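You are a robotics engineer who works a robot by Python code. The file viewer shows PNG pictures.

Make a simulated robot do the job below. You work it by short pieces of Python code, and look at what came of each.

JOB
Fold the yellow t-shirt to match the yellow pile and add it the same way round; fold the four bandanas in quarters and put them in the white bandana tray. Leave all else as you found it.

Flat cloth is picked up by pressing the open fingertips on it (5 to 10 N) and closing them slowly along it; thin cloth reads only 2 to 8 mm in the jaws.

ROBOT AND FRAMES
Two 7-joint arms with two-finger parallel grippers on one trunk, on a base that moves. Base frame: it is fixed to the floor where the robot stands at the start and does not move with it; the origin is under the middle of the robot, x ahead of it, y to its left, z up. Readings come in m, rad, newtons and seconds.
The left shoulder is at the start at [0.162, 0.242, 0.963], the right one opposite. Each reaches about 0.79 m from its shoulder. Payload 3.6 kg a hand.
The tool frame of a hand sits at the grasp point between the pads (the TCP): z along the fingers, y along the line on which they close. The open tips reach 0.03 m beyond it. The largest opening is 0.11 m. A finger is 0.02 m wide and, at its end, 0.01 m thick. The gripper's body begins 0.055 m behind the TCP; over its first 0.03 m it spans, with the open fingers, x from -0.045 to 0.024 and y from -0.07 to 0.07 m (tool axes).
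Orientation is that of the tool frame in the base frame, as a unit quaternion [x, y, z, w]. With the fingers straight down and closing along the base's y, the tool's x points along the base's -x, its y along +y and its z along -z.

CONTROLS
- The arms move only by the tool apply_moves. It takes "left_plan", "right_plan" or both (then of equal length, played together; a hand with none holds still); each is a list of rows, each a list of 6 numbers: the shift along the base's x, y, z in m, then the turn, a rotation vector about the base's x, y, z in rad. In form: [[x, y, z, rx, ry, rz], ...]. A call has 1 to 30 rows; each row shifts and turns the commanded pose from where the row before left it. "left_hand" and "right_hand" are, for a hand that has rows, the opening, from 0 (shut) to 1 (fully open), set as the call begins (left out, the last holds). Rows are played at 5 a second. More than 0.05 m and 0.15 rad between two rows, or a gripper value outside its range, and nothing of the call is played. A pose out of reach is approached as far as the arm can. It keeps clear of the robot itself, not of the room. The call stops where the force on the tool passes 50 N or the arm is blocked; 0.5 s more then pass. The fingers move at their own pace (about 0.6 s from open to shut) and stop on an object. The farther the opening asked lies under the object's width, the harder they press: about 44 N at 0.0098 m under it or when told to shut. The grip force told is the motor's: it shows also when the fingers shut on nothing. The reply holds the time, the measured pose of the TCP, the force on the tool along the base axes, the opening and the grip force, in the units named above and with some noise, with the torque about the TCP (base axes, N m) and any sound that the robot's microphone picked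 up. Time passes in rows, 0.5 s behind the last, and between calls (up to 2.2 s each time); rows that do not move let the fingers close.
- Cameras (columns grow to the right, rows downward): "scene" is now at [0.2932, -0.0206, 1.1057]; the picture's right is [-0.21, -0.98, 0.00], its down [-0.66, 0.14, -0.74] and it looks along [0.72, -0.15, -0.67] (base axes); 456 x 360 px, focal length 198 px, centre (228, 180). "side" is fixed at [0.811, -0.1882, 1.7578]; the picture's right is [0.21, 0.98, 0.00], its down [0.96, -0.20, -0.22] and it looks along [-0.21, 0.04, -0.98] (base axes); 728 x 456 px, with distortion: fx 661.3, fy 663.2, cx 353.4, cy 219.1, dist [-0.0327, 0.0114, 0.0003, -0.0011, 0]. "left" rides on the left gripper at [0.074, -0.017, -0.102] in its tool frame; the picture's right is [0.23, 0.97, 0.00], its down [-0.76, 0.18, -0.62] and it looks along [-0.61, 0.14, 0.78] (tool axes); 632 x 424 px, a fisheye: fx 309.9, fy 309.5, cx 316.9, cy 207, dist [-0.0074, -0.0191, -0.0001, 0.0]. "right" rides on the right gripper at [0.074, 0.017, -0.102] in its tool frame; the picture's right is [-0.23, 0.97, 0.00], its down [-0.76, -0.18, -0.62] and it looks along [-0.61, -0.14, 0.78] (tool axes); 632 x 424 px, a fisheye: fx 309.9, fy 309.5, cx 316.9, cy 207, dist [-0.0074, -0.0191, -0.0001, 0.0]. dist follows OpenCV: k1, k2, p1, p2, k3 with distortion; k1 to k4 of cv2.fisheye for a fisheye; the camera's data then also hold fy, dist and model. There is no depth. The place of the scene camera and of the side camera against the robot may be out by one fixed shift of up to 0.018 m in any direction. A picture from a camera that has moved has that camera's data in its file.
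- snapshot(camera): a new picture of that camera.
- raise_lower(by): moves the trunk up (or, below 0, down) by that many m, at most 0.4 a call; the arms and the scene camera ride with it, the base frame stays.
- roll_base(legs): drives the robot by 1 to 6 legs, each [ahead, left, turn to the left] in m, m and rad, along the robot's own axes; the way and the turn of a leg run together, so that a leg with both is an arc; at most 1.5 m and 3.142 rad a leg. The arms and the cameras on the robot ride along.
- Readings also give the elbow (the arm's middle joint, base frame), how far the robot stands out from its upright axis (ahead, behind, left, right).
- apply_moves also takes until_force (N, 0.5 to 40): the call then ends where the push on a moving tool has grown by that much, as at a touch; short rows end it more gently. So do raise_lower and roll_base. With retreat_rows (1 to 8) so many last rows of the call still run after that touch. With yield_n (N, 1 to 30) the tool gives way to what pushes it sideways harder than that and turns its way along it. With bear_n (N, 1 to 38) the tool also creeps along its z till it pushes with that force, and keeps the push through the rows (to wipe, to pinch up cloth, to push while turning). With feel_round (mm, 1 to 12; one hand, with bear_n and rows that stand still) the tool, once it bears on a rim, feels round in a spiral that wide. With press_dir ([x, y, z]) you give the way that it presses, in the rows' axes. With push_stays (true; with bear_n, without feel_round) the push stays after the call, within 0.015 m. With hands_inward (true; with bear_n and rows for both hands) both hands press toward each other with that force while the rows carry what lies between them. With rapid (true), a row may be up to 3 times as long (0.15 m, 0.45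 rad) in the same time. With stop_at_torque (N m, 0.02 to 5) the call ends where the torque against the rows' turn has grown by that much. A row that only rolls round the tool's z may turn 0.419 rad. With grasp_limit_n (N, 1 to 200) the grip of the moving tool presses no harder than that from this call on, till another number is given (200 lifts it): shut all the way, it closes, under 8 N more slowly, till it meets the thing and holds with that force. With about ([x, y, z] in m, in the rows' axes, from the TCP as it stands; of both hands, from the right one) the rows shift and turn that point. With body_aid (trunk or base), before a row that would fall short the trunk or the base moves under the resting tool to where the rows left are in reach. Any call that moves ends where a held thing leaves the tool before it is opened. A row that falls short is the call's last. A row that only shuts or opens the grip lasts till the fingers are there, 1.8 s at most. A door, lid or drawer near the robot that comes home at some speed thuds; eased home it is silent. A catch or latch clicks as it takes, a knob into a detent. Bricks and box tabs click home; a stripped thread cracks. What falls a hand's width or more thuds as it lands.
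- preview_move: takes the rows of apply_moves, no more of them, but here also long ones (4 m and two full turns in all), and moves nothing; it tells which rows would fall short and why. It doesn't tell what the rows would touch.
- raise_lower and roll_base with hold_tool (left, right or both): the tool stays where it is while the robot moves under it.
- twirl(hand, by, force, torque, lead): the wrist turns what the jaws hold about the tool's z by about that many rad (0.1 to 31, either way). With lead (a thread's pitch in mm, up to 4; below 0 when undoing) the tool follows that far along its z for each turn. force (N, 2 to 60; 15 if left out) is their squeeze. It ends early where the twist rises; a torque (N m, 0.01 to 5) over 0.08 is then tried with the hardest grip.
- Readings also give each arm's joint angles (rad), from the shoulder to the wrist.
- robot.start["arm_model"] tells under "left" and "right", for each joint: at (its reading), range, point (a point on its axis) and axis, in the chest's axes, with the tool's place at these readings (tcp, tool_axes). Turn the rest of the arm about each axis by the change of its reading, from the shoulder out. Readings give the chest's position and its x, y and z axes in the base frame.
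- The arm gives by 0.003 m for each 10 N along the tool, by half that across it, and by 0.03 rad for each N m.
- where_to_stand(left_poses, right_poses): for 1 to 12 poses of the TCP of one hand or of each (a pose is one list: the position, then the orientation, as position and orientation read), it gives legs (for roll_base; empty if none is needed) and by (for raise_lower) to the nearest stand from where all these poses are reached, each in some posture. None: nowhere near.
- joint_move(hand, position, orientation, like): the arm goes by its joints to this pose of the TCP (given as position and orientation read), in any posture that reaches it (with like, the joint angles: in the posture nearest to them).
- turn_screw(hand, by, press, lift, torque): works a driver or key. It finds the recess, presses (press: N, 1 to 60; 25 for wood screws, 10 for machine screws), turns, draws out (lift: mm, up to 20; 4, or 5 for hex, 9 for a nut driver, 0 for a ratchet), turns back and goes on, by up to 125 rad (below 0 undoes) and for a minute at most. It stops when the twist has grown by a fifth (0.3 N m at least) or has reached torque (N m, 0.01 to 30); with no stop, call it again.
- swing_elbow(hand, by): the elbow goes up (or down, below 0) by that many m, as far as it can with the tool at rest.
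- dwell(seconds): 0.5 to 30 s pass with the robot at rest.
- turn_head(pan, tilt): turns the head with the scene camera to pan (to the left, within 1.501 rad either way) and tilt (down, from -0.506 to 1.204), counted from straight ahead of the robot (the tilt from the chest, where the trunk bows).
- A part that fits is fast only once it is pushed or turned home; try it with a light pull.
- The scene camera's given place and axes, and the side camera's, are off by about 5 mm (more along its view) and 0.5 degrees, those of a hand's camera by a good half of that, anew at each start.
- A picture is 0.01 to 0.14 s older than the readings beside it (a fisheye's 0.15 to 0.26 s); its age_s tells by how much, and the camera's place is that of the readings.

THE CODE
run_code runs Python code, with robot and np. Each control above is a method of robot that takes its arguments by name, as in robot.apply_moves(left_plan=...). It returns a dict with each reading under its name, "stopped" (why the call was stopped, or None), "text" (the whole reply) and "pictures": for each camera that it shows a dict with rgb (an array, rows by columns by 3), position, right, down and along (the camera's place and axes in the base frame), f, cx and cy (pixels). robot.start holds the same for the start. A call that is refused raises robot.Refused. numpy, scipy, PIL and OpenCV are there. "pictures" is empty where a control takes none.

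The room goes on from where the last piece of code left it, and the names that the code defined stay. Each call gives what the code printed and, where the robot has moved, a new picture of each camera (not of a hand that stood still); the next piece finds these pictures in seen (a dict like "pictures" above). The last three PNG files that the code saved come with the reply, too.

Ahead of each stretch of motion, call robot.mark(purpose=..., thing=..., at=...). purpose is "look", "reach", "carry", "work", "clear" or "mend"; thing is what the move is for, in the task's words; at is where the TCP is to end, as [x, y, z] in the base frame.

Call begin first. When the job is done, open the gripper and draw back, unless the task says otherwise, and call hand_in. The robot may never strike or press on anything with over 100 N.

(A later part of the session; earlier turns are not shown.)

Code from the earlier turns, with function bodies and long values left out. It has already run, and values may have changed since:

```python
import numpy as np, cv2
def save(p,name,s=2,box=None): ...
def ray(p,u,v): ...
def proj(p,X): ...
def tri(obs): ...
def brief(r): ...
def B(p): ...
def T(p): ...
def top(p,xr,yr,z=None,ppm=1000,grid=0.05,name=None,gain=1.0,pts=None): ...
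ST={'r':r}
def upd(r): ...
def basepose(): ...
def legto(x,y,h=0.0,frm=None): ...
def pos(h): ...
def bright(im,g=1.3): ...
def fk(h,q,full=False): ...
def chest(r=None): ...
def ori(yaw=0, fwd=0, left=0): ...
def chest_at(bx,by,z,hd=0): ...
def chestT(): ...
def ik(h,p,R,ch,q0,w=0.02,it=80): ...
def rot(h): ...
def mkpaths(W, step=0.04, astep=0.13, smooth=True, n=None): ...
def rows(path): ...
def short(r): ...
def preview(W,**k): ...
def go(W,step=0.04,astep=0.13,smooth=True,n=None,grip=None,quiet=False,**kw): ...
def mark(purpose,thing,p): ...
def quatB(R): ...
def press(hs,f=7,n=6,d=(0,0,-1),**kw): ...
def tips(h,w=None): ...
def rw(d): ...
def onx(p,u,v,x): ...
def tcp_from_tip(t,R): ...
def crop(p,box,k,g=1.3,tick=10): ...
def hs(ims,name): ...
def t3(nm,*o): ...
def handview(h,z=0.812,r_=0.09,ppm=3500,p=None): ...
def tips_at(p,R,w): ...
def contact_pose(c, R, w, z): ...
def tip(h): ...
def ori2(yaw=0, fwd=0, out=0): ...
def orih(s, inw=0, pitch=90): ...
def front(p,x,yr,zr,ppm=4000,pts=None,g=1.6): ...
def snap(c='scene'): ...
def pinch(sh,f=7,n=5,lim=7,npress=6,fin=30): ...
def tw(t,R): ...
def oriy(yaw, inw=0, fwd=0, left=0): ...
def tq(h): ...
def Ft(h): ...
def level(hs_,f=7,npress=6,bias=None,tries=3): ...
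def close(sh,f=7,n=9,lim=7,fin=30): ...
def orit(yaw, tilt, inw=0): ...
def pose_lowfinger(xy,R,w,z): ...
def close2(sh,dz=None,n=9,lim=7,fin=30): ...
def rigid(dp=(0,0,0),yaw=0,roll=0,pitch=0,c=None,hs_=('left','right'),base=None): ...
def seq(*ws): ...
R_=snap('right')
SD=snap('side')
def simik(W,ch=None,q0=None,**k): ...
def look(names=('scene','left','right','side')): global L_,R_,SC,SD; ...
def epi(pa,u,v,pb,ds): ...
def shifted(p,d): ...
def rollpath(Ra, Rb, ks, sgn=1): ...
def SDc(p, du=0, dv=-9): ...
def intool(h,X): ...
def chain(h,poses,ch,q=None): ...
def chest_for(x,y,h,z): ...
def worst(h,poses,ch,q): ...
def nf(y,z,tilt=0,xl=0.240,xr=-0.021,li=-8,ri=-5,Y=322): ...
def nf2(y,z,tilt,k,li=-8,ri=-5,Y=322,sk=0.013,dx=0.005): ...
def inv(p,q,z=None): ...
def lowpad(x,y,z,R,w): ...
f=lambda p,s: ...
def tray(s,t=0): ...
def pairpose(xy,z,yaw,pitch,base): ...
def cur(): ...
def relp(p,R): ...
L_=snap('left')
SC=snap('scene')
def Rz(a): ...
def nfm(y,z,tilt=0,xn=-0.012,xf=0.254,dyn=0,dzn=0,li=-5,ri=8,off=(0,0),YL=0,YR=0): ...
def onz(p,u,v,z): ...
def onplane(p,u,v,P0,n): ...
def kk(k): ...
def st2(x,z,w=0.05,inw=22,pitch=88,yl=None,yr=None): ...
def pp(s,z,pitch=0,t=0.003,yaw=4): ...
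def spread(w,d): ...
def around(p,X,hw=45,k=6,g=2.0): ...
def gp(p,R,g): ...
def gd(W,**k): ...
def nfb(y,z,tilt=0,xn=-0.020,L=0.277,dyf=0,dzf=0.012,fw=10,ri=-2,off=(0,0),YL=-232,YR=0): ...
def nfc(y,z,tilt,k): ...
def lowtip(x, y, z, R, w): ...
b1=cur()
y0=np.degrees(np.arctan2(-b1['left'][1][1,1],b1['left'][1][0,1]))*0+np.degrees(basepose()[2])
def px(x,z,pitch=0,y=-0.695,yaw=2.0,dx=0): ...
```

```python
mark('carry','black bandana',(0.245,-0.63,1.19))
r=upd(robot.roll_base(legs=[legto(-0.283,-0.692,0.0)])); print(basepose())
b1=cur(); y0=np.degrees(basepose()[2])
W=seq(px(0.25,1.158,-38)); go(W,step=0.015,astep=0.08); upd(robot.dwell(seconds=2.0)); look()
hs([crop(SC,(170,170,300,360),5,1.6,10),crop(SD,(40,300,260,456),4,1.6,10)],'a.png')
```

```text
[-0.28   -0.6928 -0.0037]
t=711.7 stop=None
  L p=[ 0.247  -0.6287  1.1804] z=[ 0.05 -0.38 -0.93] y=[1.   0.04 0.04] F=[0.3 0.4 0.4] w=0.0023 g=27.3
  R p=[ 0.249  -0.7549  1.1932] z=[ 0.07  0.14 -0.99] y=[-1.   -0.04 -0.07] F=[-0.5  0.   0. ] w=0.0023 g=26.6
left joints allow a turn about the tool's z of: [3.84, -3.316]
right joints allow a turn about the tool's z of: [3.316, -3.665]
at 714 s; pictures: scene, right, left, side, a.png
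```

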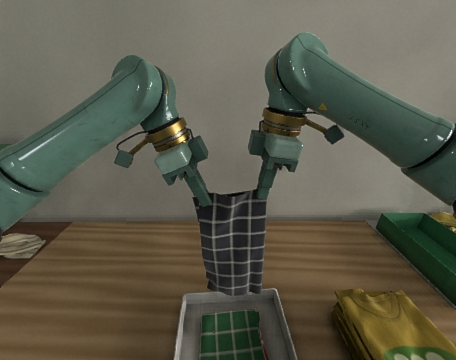

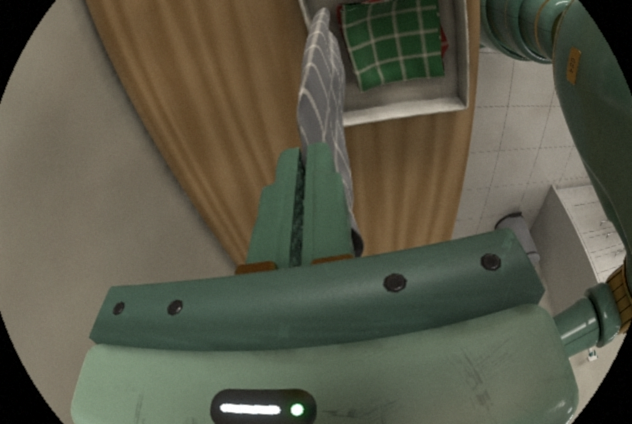

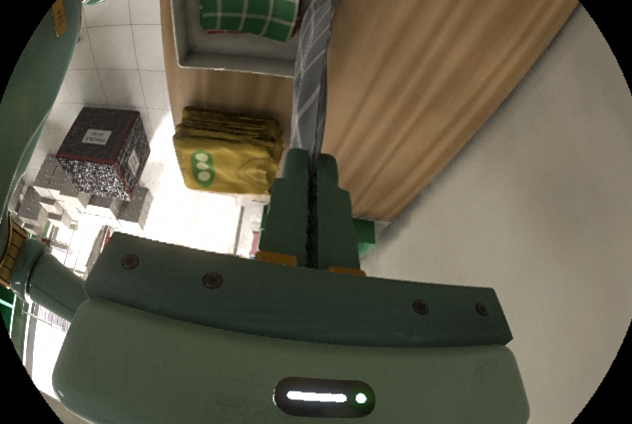

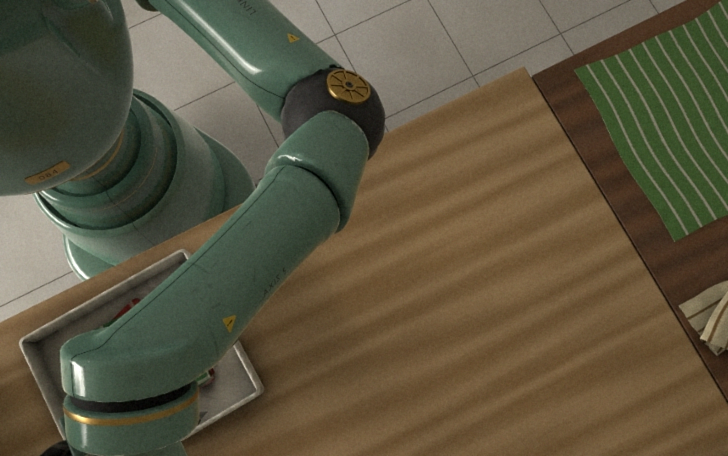

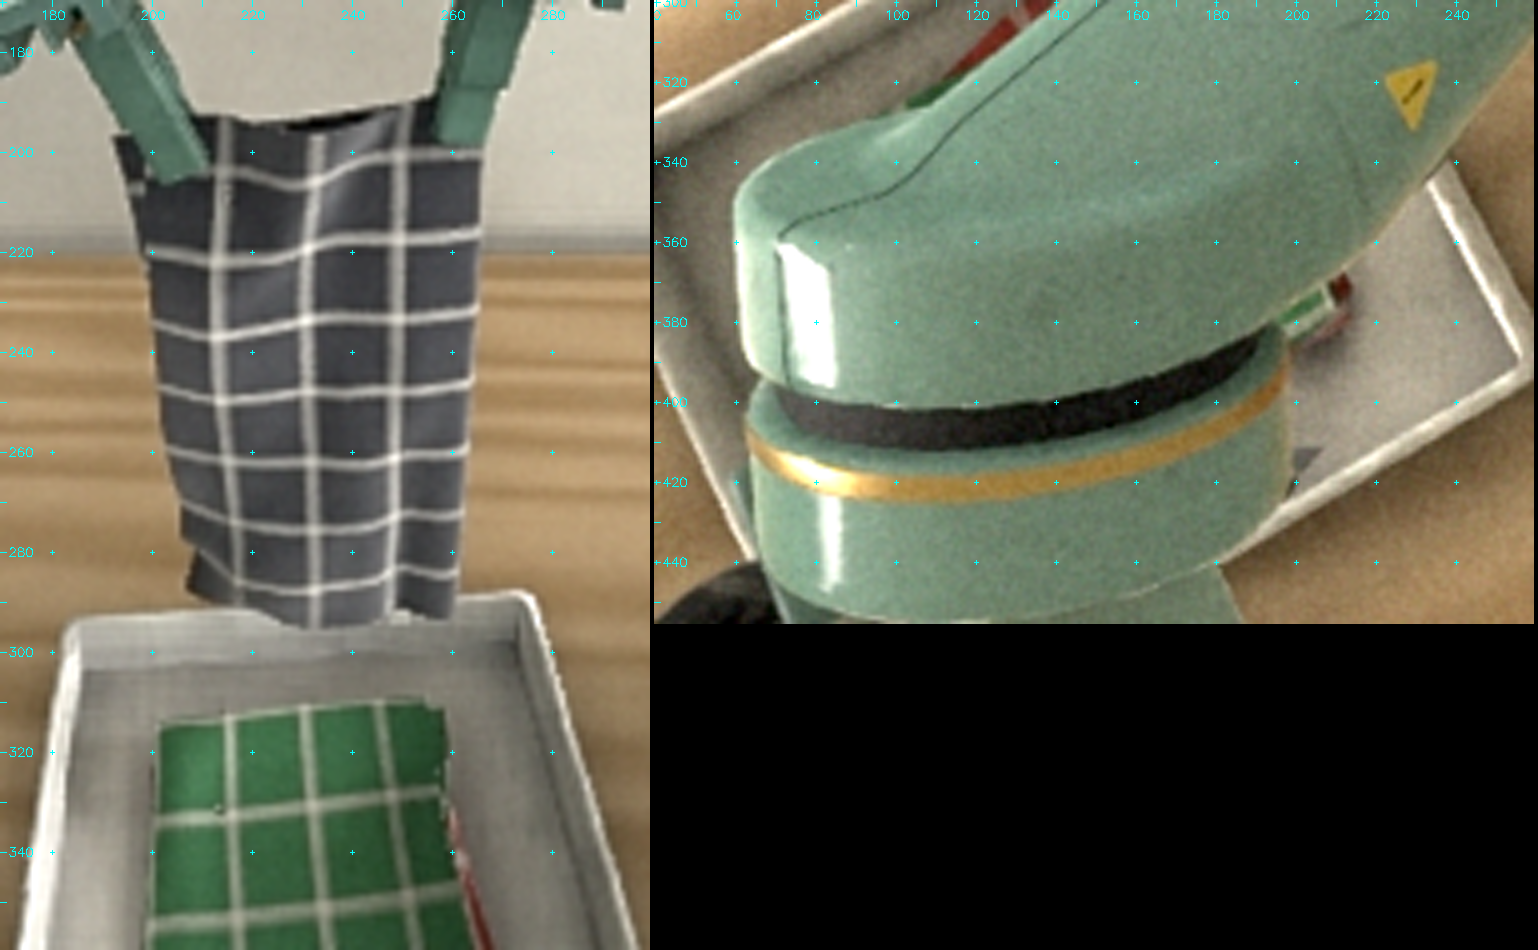

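```python
print(t3('br',(SC,260,293),(R_,324,8))); print([onz(SC,*uv,0.868).round(3) for uv in ((207,287),(233,295),(260,293))],[onz(SC,*uv,0.835).round(3) for uv in ((202,314),(231,311),(256,310))])
W=seq(px(0.232,1.134,-38,y=-0.692),px(0.146,1.036,-37,y=-0.694),px(0.062,0.942,-35,y=-0.696))
mark('work','black bandana',W['left'][-1][0])
go(W,step=0.014); upd(robot.dwell(seconds=0.5)); look()
hs([top(p,(0.02,0.31),(-0.86,-0.53),z=0.84,ppm=1500,gain=1.5) for p in (SC,L_,R_)],'b.png')
```

```text
br [ 0.2466 -0.7708  0.8757] [0.0015, 0.0015]
[ 0.2466 -0.7708  0.8757]
[array([ 0.27 , -0.629,  0.868]), array([ 0.247, -0.699,  0.868]), array([ 0.253, -0.771,  0.868])] [array([ 0.219, -0.62 ,  0.835]), array([ 0.226, -0.694,  0.835]), array([ 0.229, -0.759,  0.835])]
t=718.7 stop=None
  L p=[ 0.0571 -0.6295  0.9639] z=[ 0.1  -0.38 -0.92] y=[0.99 0.05 0.09] F=[0.3 0.3 0.3] w=0.0023 g=26.8
  R p=[ 0.0587 -0.7557  0.9777] z=[ 0.12  0.15 -0.98] y=[-0.99 -0.04 -0.13] F=[-0.8  0.2 -0.3] w=0.0023 g=26.9
left joints allow a turn about the tool's z of: [3.665, -2.269]
right joints allow a turn about the tool's z of: [2.269, -4.189]
at 720 s; pictures: scene, right, left, side, b.png
```

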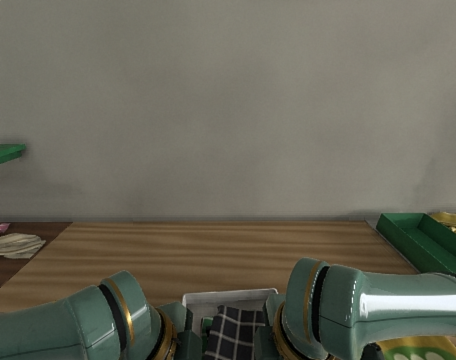

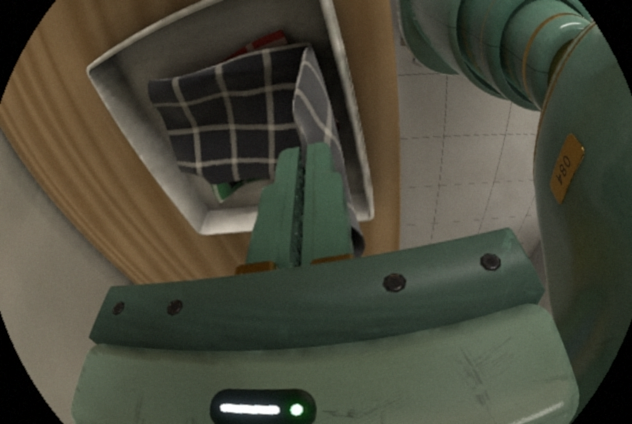

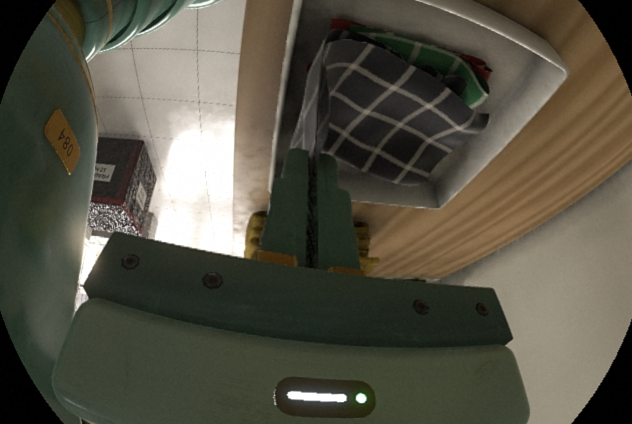

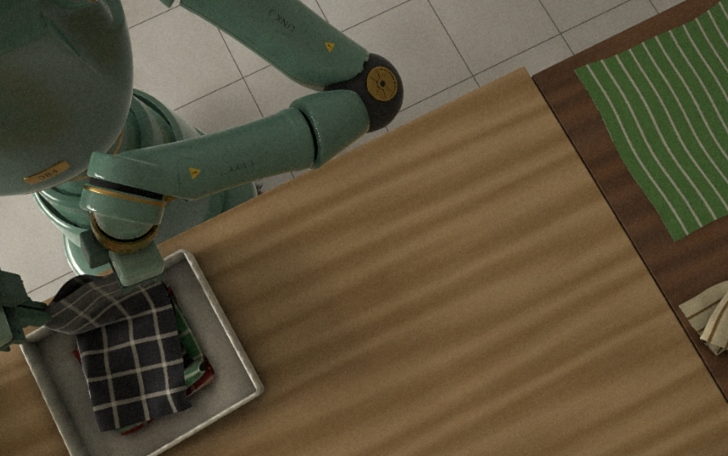

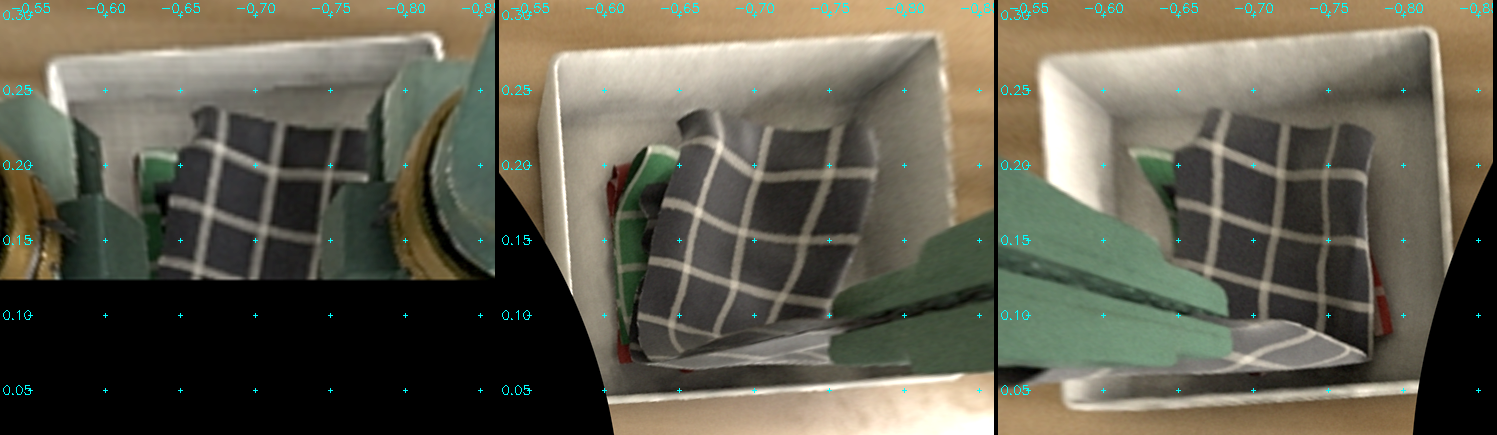

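```python
hs([top(SD,(0.02,0.31),(-0.86,-0.53),z=0.84,ppm=2400,gain=1.8)],'a.png')
hs([crop(L_,(310,0,510,200),4,1.9,10),crop(R_,(135,20,335,220),4,2.0,10)],'b.png')
```

```text
at 720 s; pictures: a.png, b.png
```

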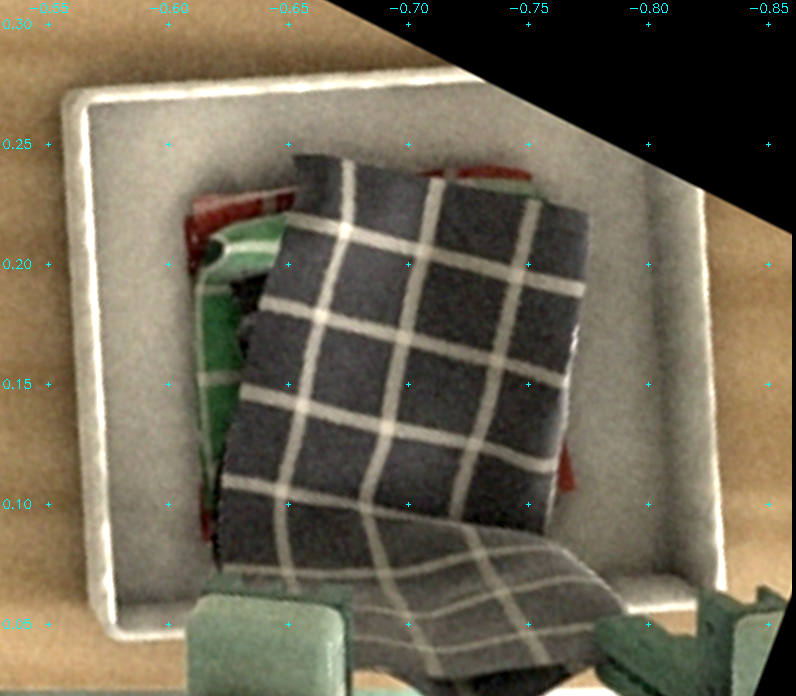

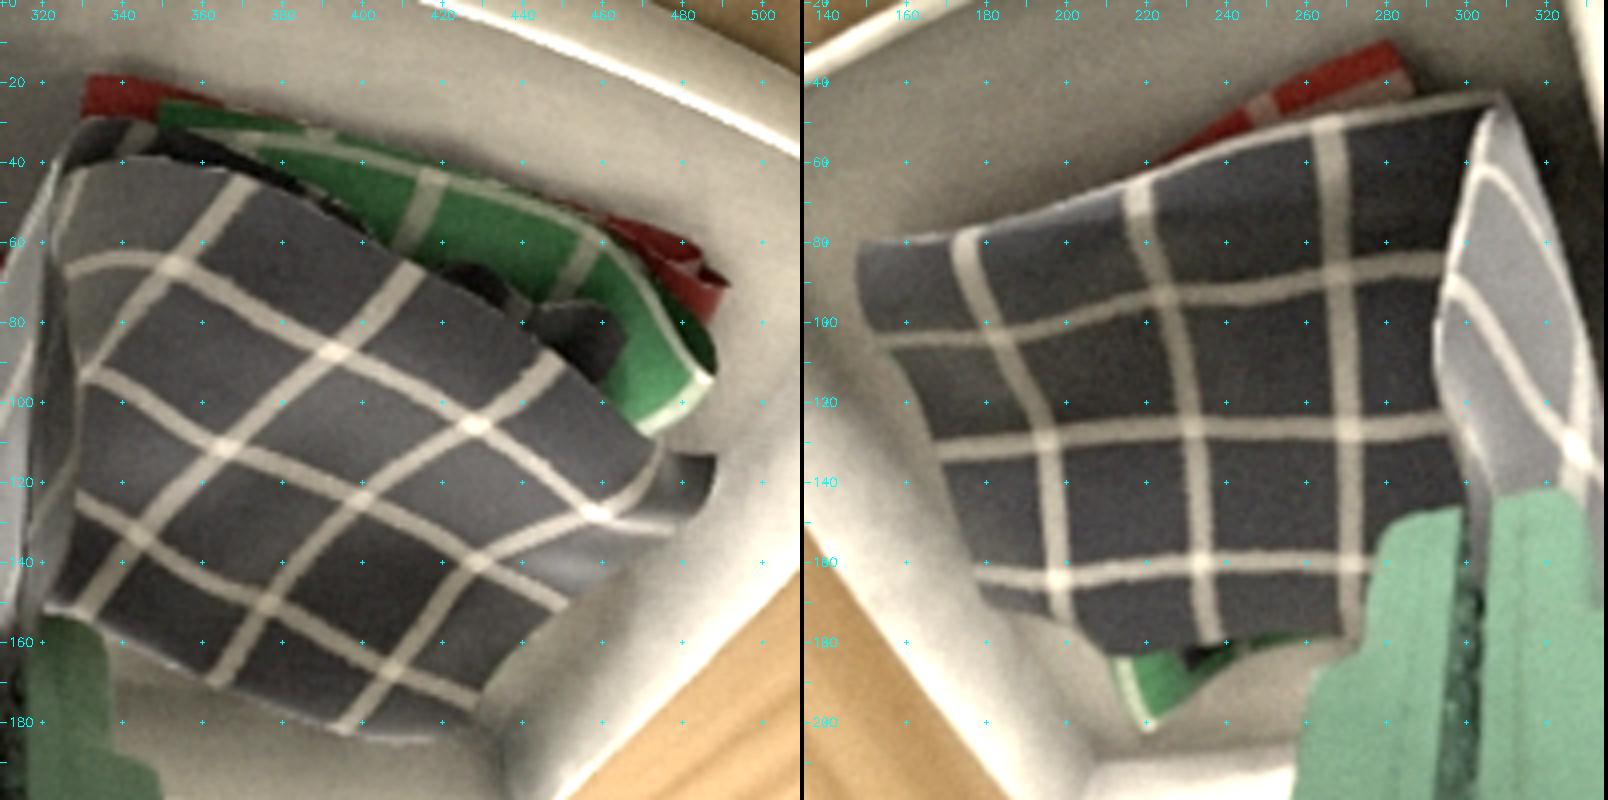

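```python
W=seq(px(0.14,1.03,-37,y=-0.70),px(0.215,1.125,-38,y=-0.70),px(0.215,1.185,-38,y=-0.692))
mark('mend','black bandana',W['left'][-1][0])
go(W,step=0.02); upd(robot.dwell(seconds=2.0)); look()
hs([crop(SC,(170,160,300,360),5,1.7,10),crop(R_,(260,0,460,200),4,1.8,10)],'a.png')
```

```text
t=723.9 stop=None
  L p=[ 0.2115 -0.6253  1.2063] z=[ 0.05 -0.38 -0.92] y=[1.   0.04 0.04] F=[0.3 0.3 0.2] w=0.0023 g=27.0
  R p=[ 0.2147 -0.7515  1.22  ] z=[ 0.07  0.14 -0.99] y=[-1.   -0.04 -0.07] F=[-0.3  0.2 -0.5] w=0.0023 g=27.2
left joints allow a turn about the tool's z of: [3.84, -3.142]
right joints allow a turn about the tool's z of: [3.142, -3.84]
at 726 s; pictures: scene, right, left, side, a.png
```

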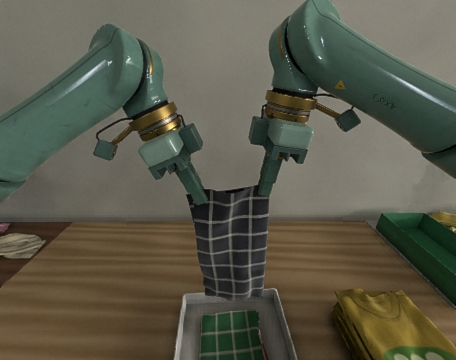

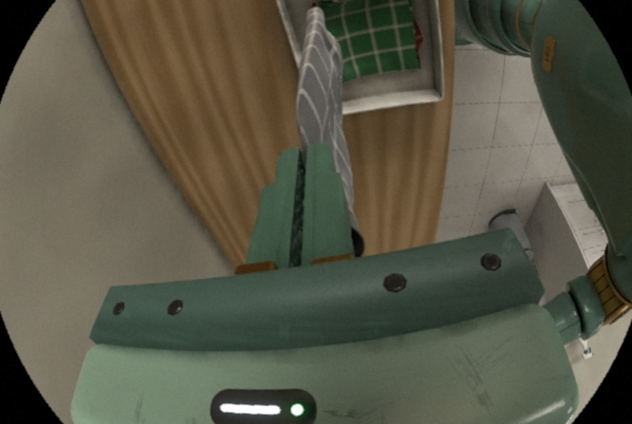

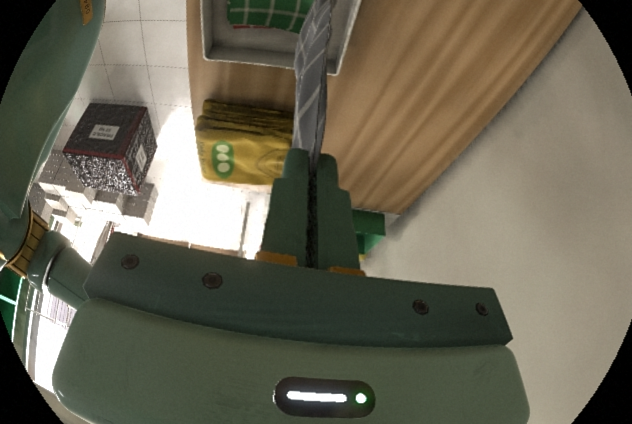

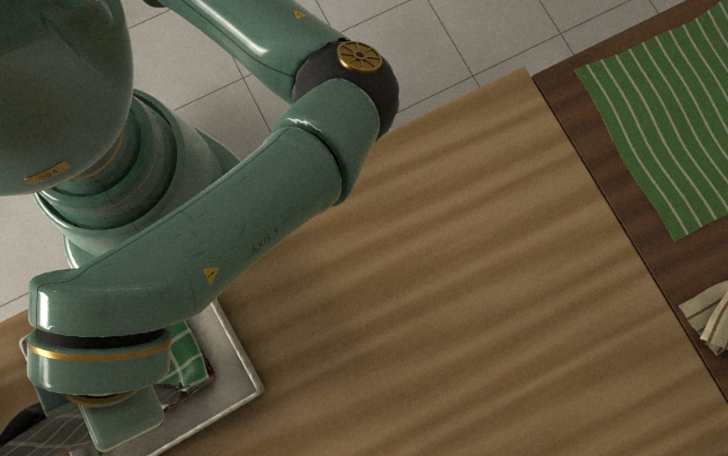

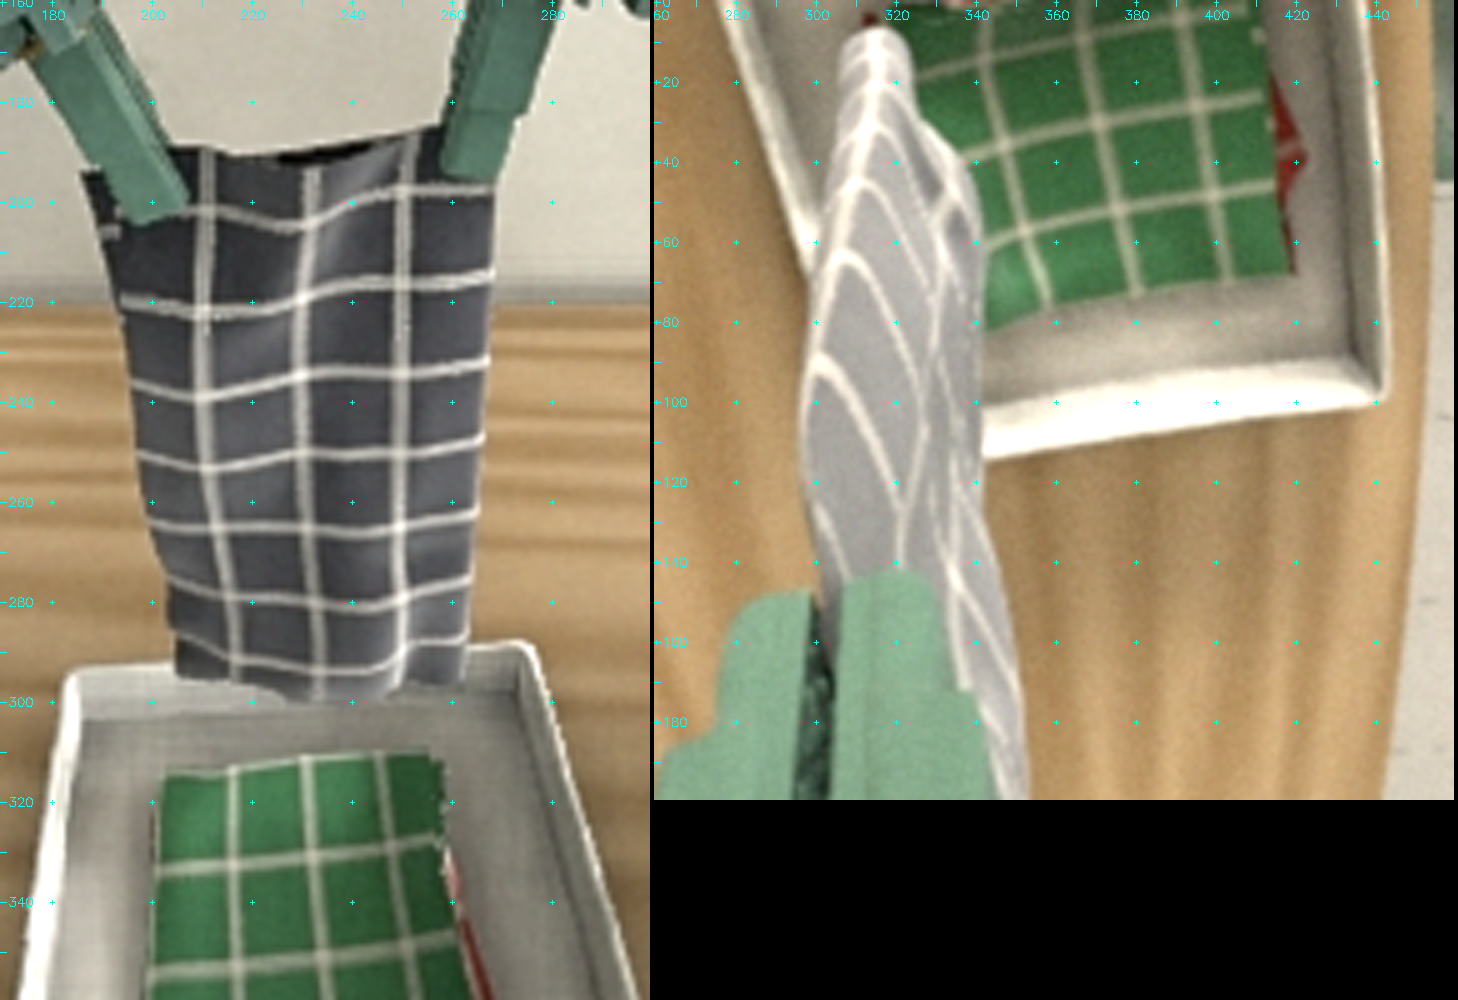

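```python
print([onz(SC,*uv,0.90).round(3) for uv in ((205,295),(217,296),(233,299.5),(248,298),(253,296),(262,296))],t3('br',(SC,262,296),(R_,315,6)),tip('left'),tip('right'))
W=seq(px(0.11,1.165,-34),px(0.082,1.128,-32),px(0.090,1.107,-30),px(0.18,1.035,-28),px(0.272,0.962,-26),px(0.22,0.962,-18),px(0.165,0.925,-12),px(0.135,0.878,-7),px(0.122,0.845,-5))
simik(W); preview(W,step=0.035)
```

```text
br [ 0.2233 -0.7711  0.898 ] [0.002, 0.002]
[array([ 0.226, -0.63 ,  0.9  ]), array([ 0.223, -0.66 ,  0.9  ]), array([ 0.214, -0.698,  0.9  ]), array([ 0.218, -0.735,  0.9  ]), array([ 0.223, -0.747,  0.9  ]), array([ 0.223, -0.769,  0.9  ])] [ 0.2233 -0.7711  0.898 ] [ 0.213  -0.6369  1.1787] [ 0.2166 -0.7471  1.1904]
left worst 0.0003 min [ 0.7   0.46 -1.23  1.57  0.68 -2.15  0.01] max [ 1.83  0.66 -0.99  2.33  2.53 -1.55  0.74] low elbow [-0.06 -0.28  0.97]
right worst 0.0002 min [ 0.86  0.31 -1.4   1.42  0.82 -2.41  0.16] max [ 1.99  0.55 -1.03  2.33  2.69 -1.96  0.84] low elbow [-0.02 -1.07  0.98]
rows 19 every row is in reach
at 726 s; pictures: scene, side
```

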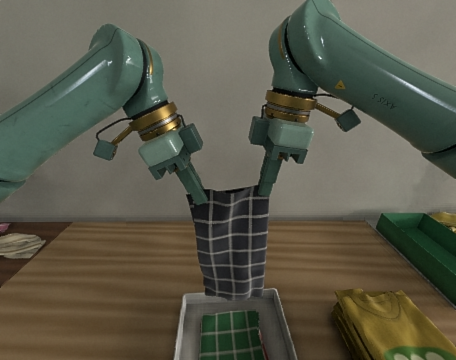

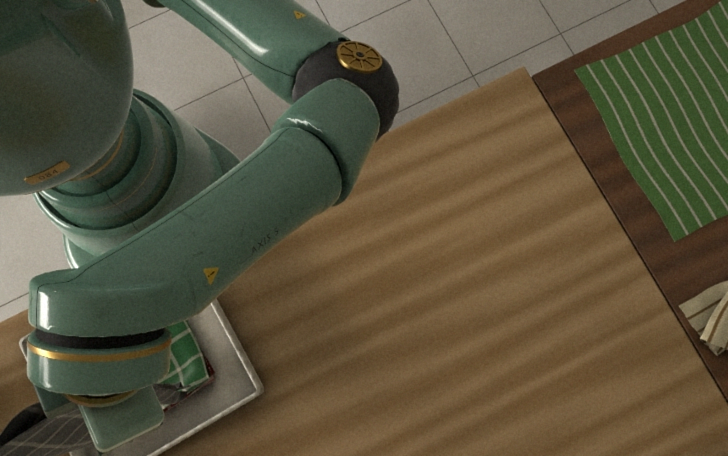

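```python
mark('work','black bandana',px(0.268,0.958,-26)['left'][0])
go(seq(px(0.115,1.165,-34,y=-0.689),px(0.080,1.128,-31,y=-0.689)),step=0.016,quiet=True); upd(robot.dwell(seconds=2.0)); look(); print(T(ST['r']['right_elbow']))
im0=top(R_,(0.02,0.31),(-0.86,-0.53),z=0.84,ppm=1500,gain=1.5)
go(seq(px(0.089,1.107,-30,y=-0.689),px(0.18,1.032,-28,y=-0.688),px(0.268,0.960,-26,y=-0.687)),step=0.014); upd(robot.dwell(seconds=0.5)); look(); print(T(ST['r']['right_elbow']))
hs([im0]+[top(p,(0.02,0.31),(-0.86,-0.53),z=0.825,ppm=1500,gain=1.6) for p in (L_,R_)],'b.png')
```

```text
[ 0.0718 -1.052   1.26  ]
t=735.3 stop=None
  L p=[ 0.26   -0.6202  0.9815] z=[ 0.24 -0.37 -0.9 ] y=[0.97 0.03 0.24] F=[0.3 0.4 0.1] w=0.0023 g=26.5
  R p=[ 0.2603 -0.747   0.9936] z=[ 0.27  0.16 -0.95] y=[-0.96 -0.04 -0.28] F=[-0.6 -0.  -0.1] w=0.0023 g=27.4
left joints allow a turn about the tool's z of: [2.967, -2.967]
right joints allow a turn about the tool's z of: [2.793, -3.142]
[ 0.0744 -1.0153  1.0798]
at 736 s; pictures: scene, right, left, side, b.png
```

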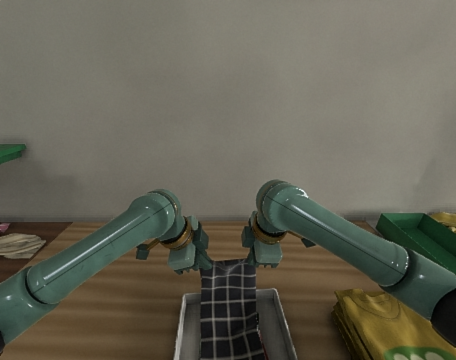

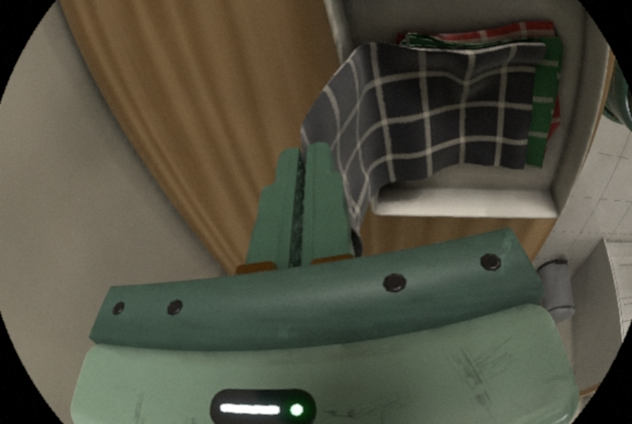

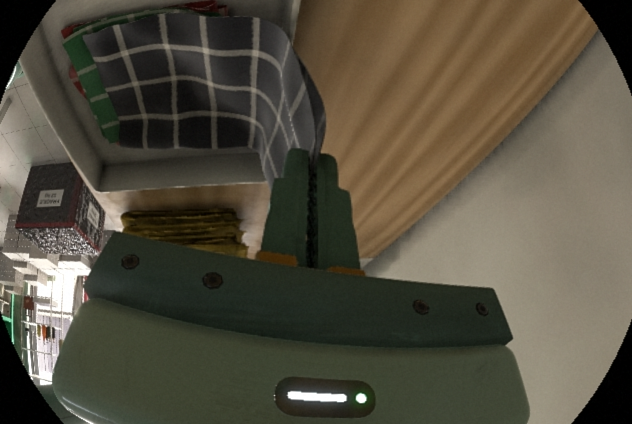

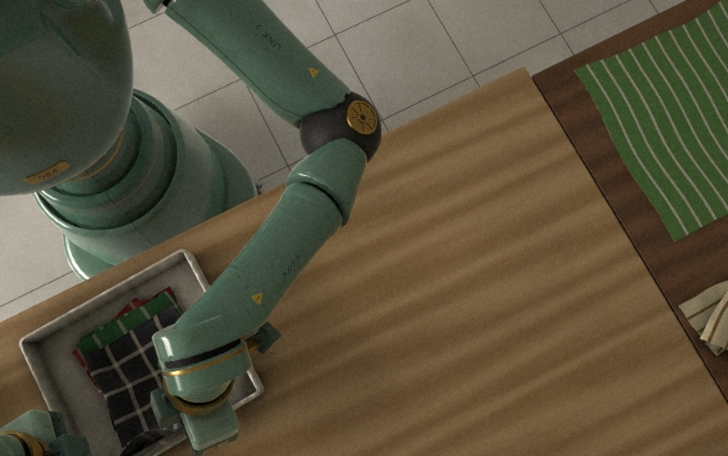

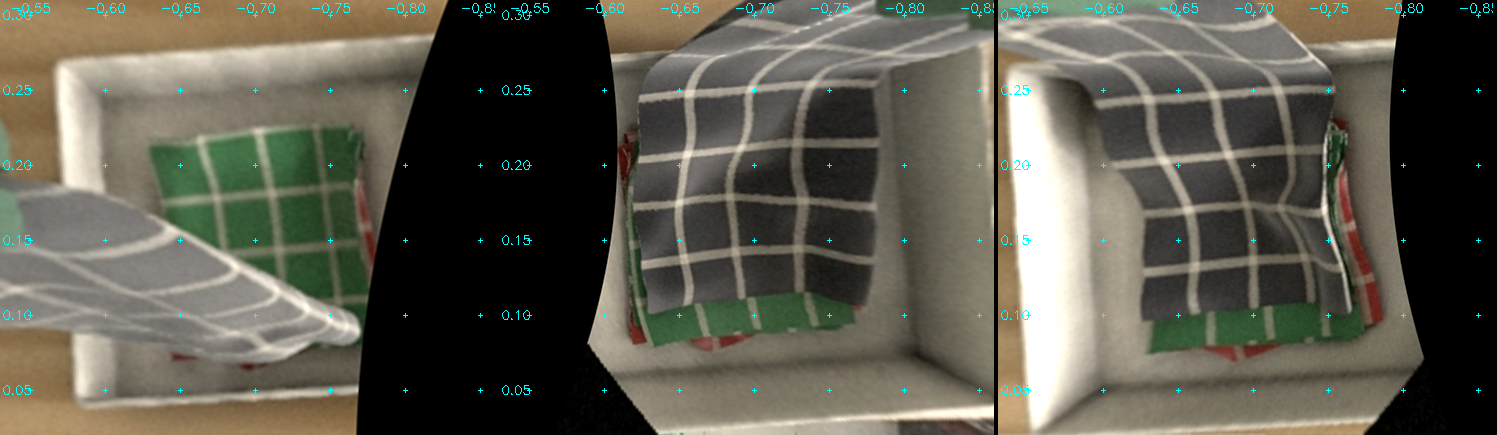

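```python
W=seq(px(0.22,0.962,-19,y=-0.689),px(0.165,0.928,-12,y=-0.692),px(0.136,0.882,-7,y=-0.694),px(0.125,0.846,-5,y=-0.695))
k=dict(step=0.013,astep=0.06); pa=mkpaths(W,**k)
rr=robot.preview_move(**{h+'_plan':rows(v).tolist() for h,v in pa.items()}); print(len(pa['left'][0]),rr['text'])
if 'every row' in rr['text']:
    mark('work','black bandana',W['left'][-1][0])
    go(W,**k); upd(robot.dwell(seconds=0.5)); look(); print(T(ST['r']['right_elbow']),T(ST['r']['left_elbow']))
    hs([top(p,(0.02,0.31),(-0.86,-0.53),z=0.835,ppm=1500,gain=1.6) for p in (SD,L_,R_)],'b.png')
```

```text
18 every row is in reach
t=739.7 stop=None
  L p=[ 0.1099 -0.6286  0.8651] z=[ 0.55 -0.36 -0.76] y=[0.82 0.03 0.58] F=[0.4 0.8 0.2] w=0.0023 g=26.8
  R p=[ 0.1059 -0.7554  0.8738] z=[ 0.59  0.18 -0.79] y=[-0.8  -0.04 -0.6 ] F=[-0.4  0.  -0.5] w=0.0023 g=27.0
left joints allow a turn about the tool's z of: [4.363, -2.793]
right joints allow a turn about the tool's z of: [3.142, -4.538]
[-0.0146 -1.0754  0.9849] [-0.0657 -0.284   0.9641]
at 740 s; pictures: scene, right, left, side, b.png
```

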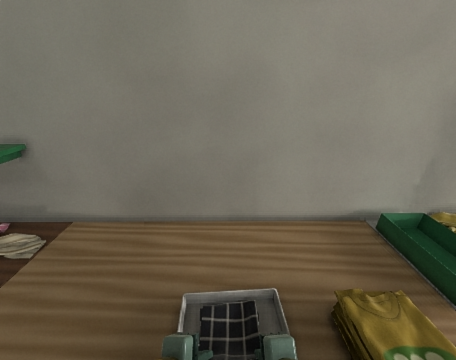

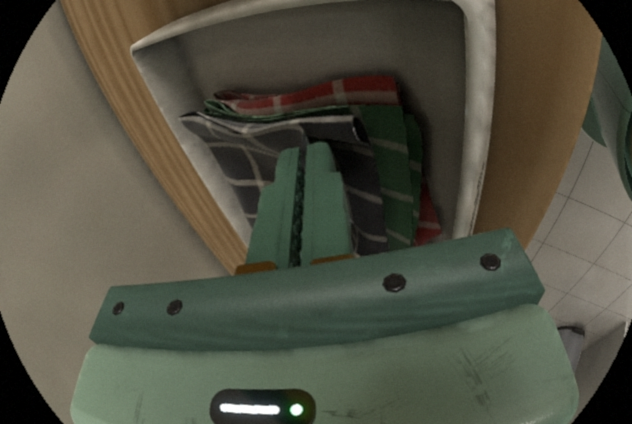

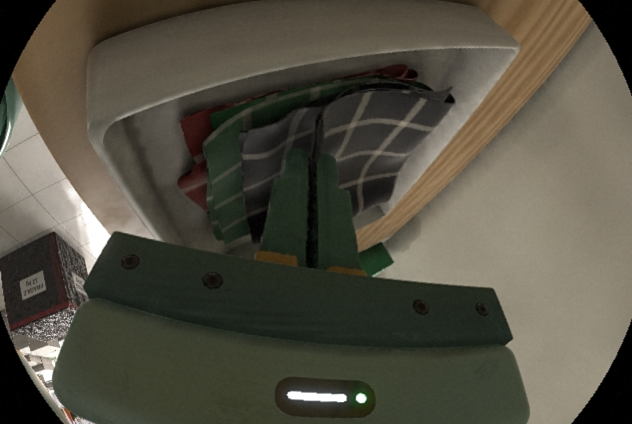

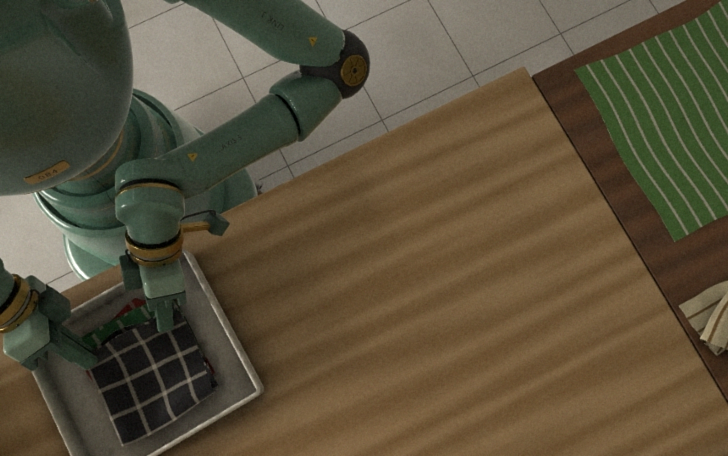

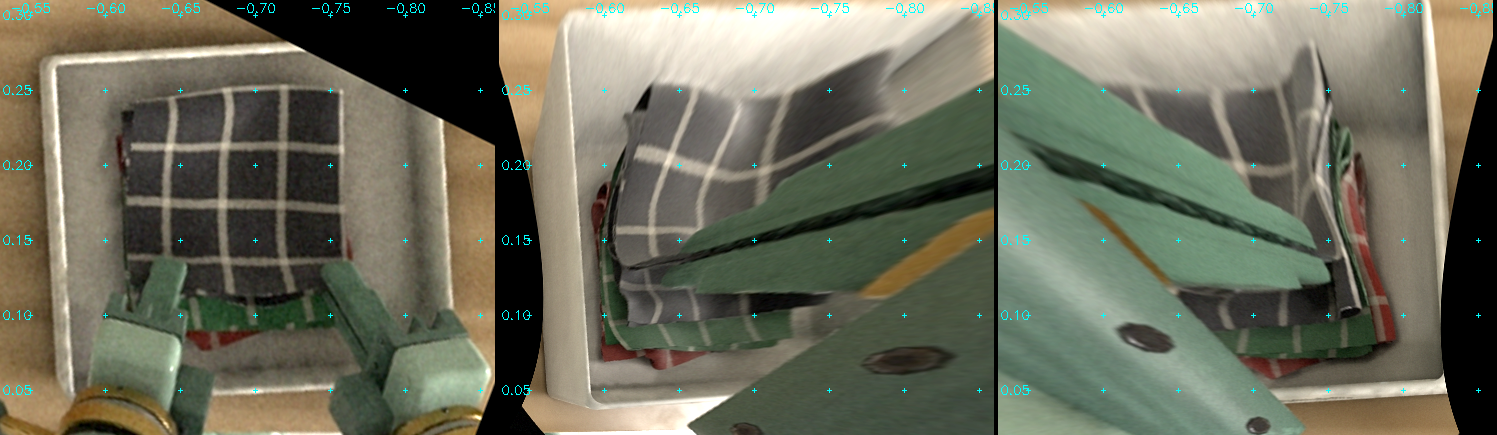

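```python
import inspect
W=seq(spread(px(0.113,0.856,-6),0.004),spread(px(0.10,0.882,-12),0.012),spread(px(0.115,0.98,-20),0.04))
print(tip('left'),tip('right'))
for h in W: print(h,[np.round(p+0.03*R[:,2],3) for p,R in W[h]])
preview(W,step=0.016)
look()
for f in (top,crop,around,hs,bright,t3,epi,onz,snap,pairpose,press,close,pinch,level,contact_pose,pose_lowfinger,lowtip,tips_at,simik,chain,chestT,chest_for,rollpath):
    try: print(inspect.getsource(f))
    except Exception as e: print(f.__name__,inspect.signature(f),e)
```

```text
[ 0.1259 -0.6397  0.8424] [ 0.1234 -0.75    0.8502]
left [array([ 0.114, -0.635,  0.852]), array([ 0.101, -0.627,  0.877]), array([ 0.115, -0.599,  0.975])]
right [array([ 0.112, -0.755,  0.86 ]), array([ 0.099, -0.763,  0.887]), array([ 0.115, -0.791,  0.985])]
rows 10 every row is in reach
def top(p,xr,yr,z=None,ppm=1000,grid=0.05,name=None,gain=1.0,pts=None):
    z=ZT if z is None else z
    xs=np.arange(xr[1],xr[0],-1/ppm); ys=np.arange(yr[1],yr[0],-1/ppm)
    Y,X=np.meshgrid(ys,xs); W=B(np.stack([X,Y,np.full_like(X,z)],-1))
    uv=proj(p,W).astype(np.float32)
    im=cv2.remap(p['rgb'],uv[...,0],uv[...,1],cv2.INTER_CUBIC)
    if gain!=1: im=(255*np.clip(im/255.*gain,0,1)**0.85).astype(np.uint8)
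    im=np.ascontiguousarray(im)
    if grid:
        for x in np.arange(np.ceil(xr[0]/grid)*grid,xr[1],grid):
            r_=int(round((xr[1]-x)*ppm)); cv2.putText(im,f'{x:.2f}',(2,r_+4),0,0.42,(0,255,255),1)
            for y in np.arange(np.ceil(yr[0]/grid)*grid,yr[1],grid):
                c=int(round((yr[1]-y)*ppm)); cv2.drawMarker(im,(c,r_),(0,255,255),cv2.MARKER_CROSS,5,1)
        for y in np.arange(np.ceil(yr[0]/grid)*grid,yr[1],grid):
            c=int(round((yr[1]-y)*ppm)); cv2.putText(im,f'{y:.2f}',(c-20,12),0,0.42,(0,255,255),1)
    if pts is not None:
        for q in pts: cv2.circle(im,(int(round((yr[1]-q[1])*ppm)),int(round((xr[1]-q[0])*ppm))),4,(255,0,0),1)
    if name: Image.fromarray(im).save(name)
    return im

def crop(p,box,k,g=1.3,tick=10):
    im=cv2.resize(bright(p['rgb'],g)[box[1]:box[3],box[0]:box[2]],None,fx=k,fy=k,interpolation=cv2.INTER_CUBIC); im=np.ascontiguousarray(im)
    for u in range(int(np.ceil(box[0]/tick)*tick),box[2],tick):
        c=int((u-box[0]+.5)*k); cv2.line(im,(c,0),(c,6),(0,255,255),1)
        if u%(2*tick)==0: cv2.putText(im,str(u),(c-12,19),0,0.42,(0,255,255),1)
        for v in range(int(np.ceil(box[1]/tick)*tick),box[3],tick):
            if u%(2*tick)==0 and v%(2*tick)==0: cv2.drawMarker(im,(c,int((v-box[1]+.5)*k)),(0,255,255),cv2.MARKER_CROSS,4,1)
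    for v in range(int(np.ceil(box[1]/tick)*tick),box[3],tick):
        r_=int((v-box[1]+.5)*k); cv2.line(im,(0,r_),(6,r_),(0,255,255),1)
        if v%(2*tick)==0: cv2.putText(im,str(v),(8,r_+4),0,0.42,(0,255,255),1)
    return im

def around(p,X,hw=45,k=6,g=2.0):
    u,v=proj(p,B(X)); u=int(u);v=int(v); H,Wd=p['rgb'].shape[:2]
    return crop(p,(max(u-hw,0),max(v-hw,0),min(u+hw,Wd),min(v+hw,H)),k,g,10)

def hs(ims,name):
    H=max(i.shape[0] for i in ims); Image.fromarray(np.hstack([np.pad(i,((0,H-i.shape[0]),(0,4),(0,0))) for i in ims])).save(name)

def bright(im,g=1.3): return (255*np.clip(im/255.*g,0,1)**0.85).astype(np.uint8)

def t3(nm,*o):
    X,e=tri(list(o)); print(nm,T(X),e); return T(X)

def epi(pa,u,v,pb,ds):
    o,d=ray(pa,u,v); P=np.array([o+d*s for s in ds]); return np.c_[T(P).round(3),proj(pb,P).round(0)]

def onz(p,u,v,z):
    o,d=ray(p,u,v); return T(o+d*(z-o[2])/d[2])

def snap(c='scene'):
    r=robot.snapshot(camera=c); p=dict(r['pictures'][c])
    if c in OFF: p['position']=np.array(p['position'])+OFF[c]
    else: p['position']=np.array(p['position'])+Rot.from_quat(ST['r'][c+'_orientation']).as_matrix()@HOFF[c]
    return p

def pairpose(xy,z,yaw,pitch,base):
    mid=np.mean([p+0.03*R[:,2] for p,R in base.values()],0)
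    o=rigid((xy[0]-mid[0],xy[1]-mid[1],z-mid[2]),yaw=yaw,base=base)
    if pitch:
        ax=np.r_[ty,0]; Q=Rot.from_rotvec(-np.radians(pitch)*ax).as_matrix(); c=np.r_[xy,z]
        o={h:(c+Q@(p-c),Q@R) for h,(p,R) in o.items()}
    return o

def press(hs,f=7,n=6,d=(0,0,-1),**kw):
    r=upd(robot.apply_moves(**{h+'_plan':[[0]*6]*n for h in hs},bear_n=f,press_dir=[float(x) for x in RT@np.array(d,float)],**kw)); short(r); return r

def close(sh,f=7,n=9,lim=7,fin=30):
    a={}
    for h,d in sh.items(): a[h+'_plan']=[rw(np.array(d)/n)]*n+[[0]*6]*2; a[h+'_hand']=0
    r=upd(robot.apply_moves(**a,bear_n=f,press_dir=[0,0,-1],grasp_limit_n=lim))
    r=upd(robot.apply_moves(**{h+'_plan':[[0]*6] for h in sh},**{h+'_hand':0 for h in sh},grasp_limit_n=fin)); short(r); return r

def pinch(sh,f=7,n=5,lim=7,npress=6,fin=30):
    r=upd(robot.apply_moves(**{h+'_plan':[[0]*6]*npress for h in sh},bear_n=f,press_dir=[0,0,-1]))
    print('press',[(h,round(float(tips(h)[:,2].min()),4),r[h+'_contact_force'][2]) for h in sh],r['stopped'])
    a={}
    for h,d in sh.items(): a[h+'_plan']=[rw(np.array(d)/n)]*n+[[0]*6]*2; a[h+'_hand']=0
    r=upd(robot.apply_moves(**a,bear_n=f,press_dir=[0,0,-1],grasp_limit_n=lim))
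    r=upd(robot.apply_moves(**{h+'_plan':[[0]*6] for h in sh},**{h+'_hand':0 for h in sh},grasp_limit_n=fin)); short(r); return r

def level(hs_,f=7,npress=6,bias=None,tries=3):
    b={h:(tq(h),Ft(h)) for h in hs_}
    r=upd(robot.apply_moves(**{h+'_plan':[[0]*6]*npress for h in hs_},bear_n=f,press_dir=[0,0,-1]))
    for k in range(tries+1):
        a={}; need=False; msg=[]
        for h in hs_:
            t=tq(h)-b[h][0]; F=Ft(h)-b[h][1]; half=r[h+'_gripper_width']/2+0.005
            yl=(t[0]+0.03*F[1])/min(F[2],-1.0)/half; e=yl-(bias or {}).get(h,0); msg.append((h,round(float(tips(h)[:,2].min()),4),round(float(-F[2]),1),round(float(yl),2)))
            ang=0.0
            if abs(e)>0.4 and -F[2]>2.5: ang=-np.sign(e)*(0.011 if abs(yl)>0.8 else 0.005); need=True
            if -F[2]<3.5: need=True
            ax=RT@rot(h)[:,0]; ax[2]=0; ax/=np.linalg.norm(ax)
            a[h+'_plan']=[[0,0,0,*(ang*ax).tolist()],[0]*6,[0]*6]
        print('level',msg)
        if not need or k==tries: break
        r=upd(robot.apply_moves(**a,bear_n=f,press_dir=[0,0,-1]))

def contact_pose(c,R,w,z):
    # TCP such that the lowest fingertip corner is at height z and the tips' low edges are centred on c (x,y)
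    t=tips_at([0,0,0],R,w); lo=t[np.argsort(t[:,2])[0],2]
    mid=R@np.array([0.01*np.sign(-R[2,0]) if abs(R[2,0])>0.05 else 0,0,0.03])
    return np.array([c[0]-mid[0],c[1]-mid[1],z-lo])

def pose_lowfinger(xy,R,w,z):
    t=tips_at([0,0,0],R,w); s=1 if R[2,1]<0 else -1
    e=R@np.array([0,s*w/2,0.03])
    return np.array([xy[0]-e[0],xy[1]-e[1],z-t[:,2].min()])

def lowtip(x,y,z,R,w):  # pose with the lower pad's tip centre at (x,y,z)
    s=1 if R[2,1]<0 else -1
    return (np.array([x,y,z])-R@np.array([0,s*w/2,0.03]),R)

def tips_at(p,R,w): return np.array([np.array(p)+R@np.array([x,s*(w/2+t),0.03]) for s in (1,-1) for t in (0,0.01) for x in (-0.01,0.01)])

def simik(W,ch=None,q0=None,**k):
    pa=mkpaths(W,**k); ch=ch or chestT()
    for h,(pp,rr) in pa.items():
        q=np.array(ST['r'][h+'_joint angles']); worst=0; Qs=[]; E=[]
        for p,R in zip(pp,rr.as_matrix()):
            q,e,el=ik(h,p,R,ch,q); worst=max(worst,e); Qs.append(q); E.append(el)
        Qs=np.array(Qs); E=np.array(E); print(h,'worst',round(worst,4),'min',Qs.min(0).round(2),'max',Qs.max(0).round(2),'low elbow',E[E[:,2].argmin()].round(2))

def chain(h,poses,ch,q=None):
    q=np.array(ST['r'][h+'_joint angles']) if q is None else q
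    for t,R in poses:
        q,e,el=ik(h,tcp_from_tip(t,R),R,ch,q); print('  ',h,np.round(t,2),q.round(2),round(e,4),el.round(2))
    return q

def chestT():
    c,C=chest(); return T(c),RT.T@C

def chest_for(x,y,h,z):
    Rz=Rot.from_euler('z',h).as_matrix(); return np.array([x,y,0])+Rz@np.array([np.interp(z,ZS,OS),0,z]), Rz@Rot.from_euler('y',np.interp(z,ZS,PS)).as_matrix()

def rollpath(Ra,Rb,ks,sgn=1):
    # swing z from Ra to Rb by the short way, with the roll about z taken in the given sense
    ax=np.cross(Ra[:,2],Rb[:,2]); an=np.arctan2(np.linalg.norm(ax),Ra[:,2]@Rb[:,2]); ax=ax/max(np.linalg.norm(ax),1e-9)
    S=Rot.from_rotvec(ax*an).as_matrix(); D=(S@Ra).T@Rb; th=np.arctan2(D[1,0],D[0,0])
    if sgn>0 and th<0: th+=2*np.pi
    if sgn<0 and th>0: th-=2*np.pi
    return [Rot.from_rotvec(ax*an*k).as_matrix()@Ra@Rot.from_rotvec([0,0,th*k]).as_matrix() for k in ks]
at 740 s; pictures: scene, side
```

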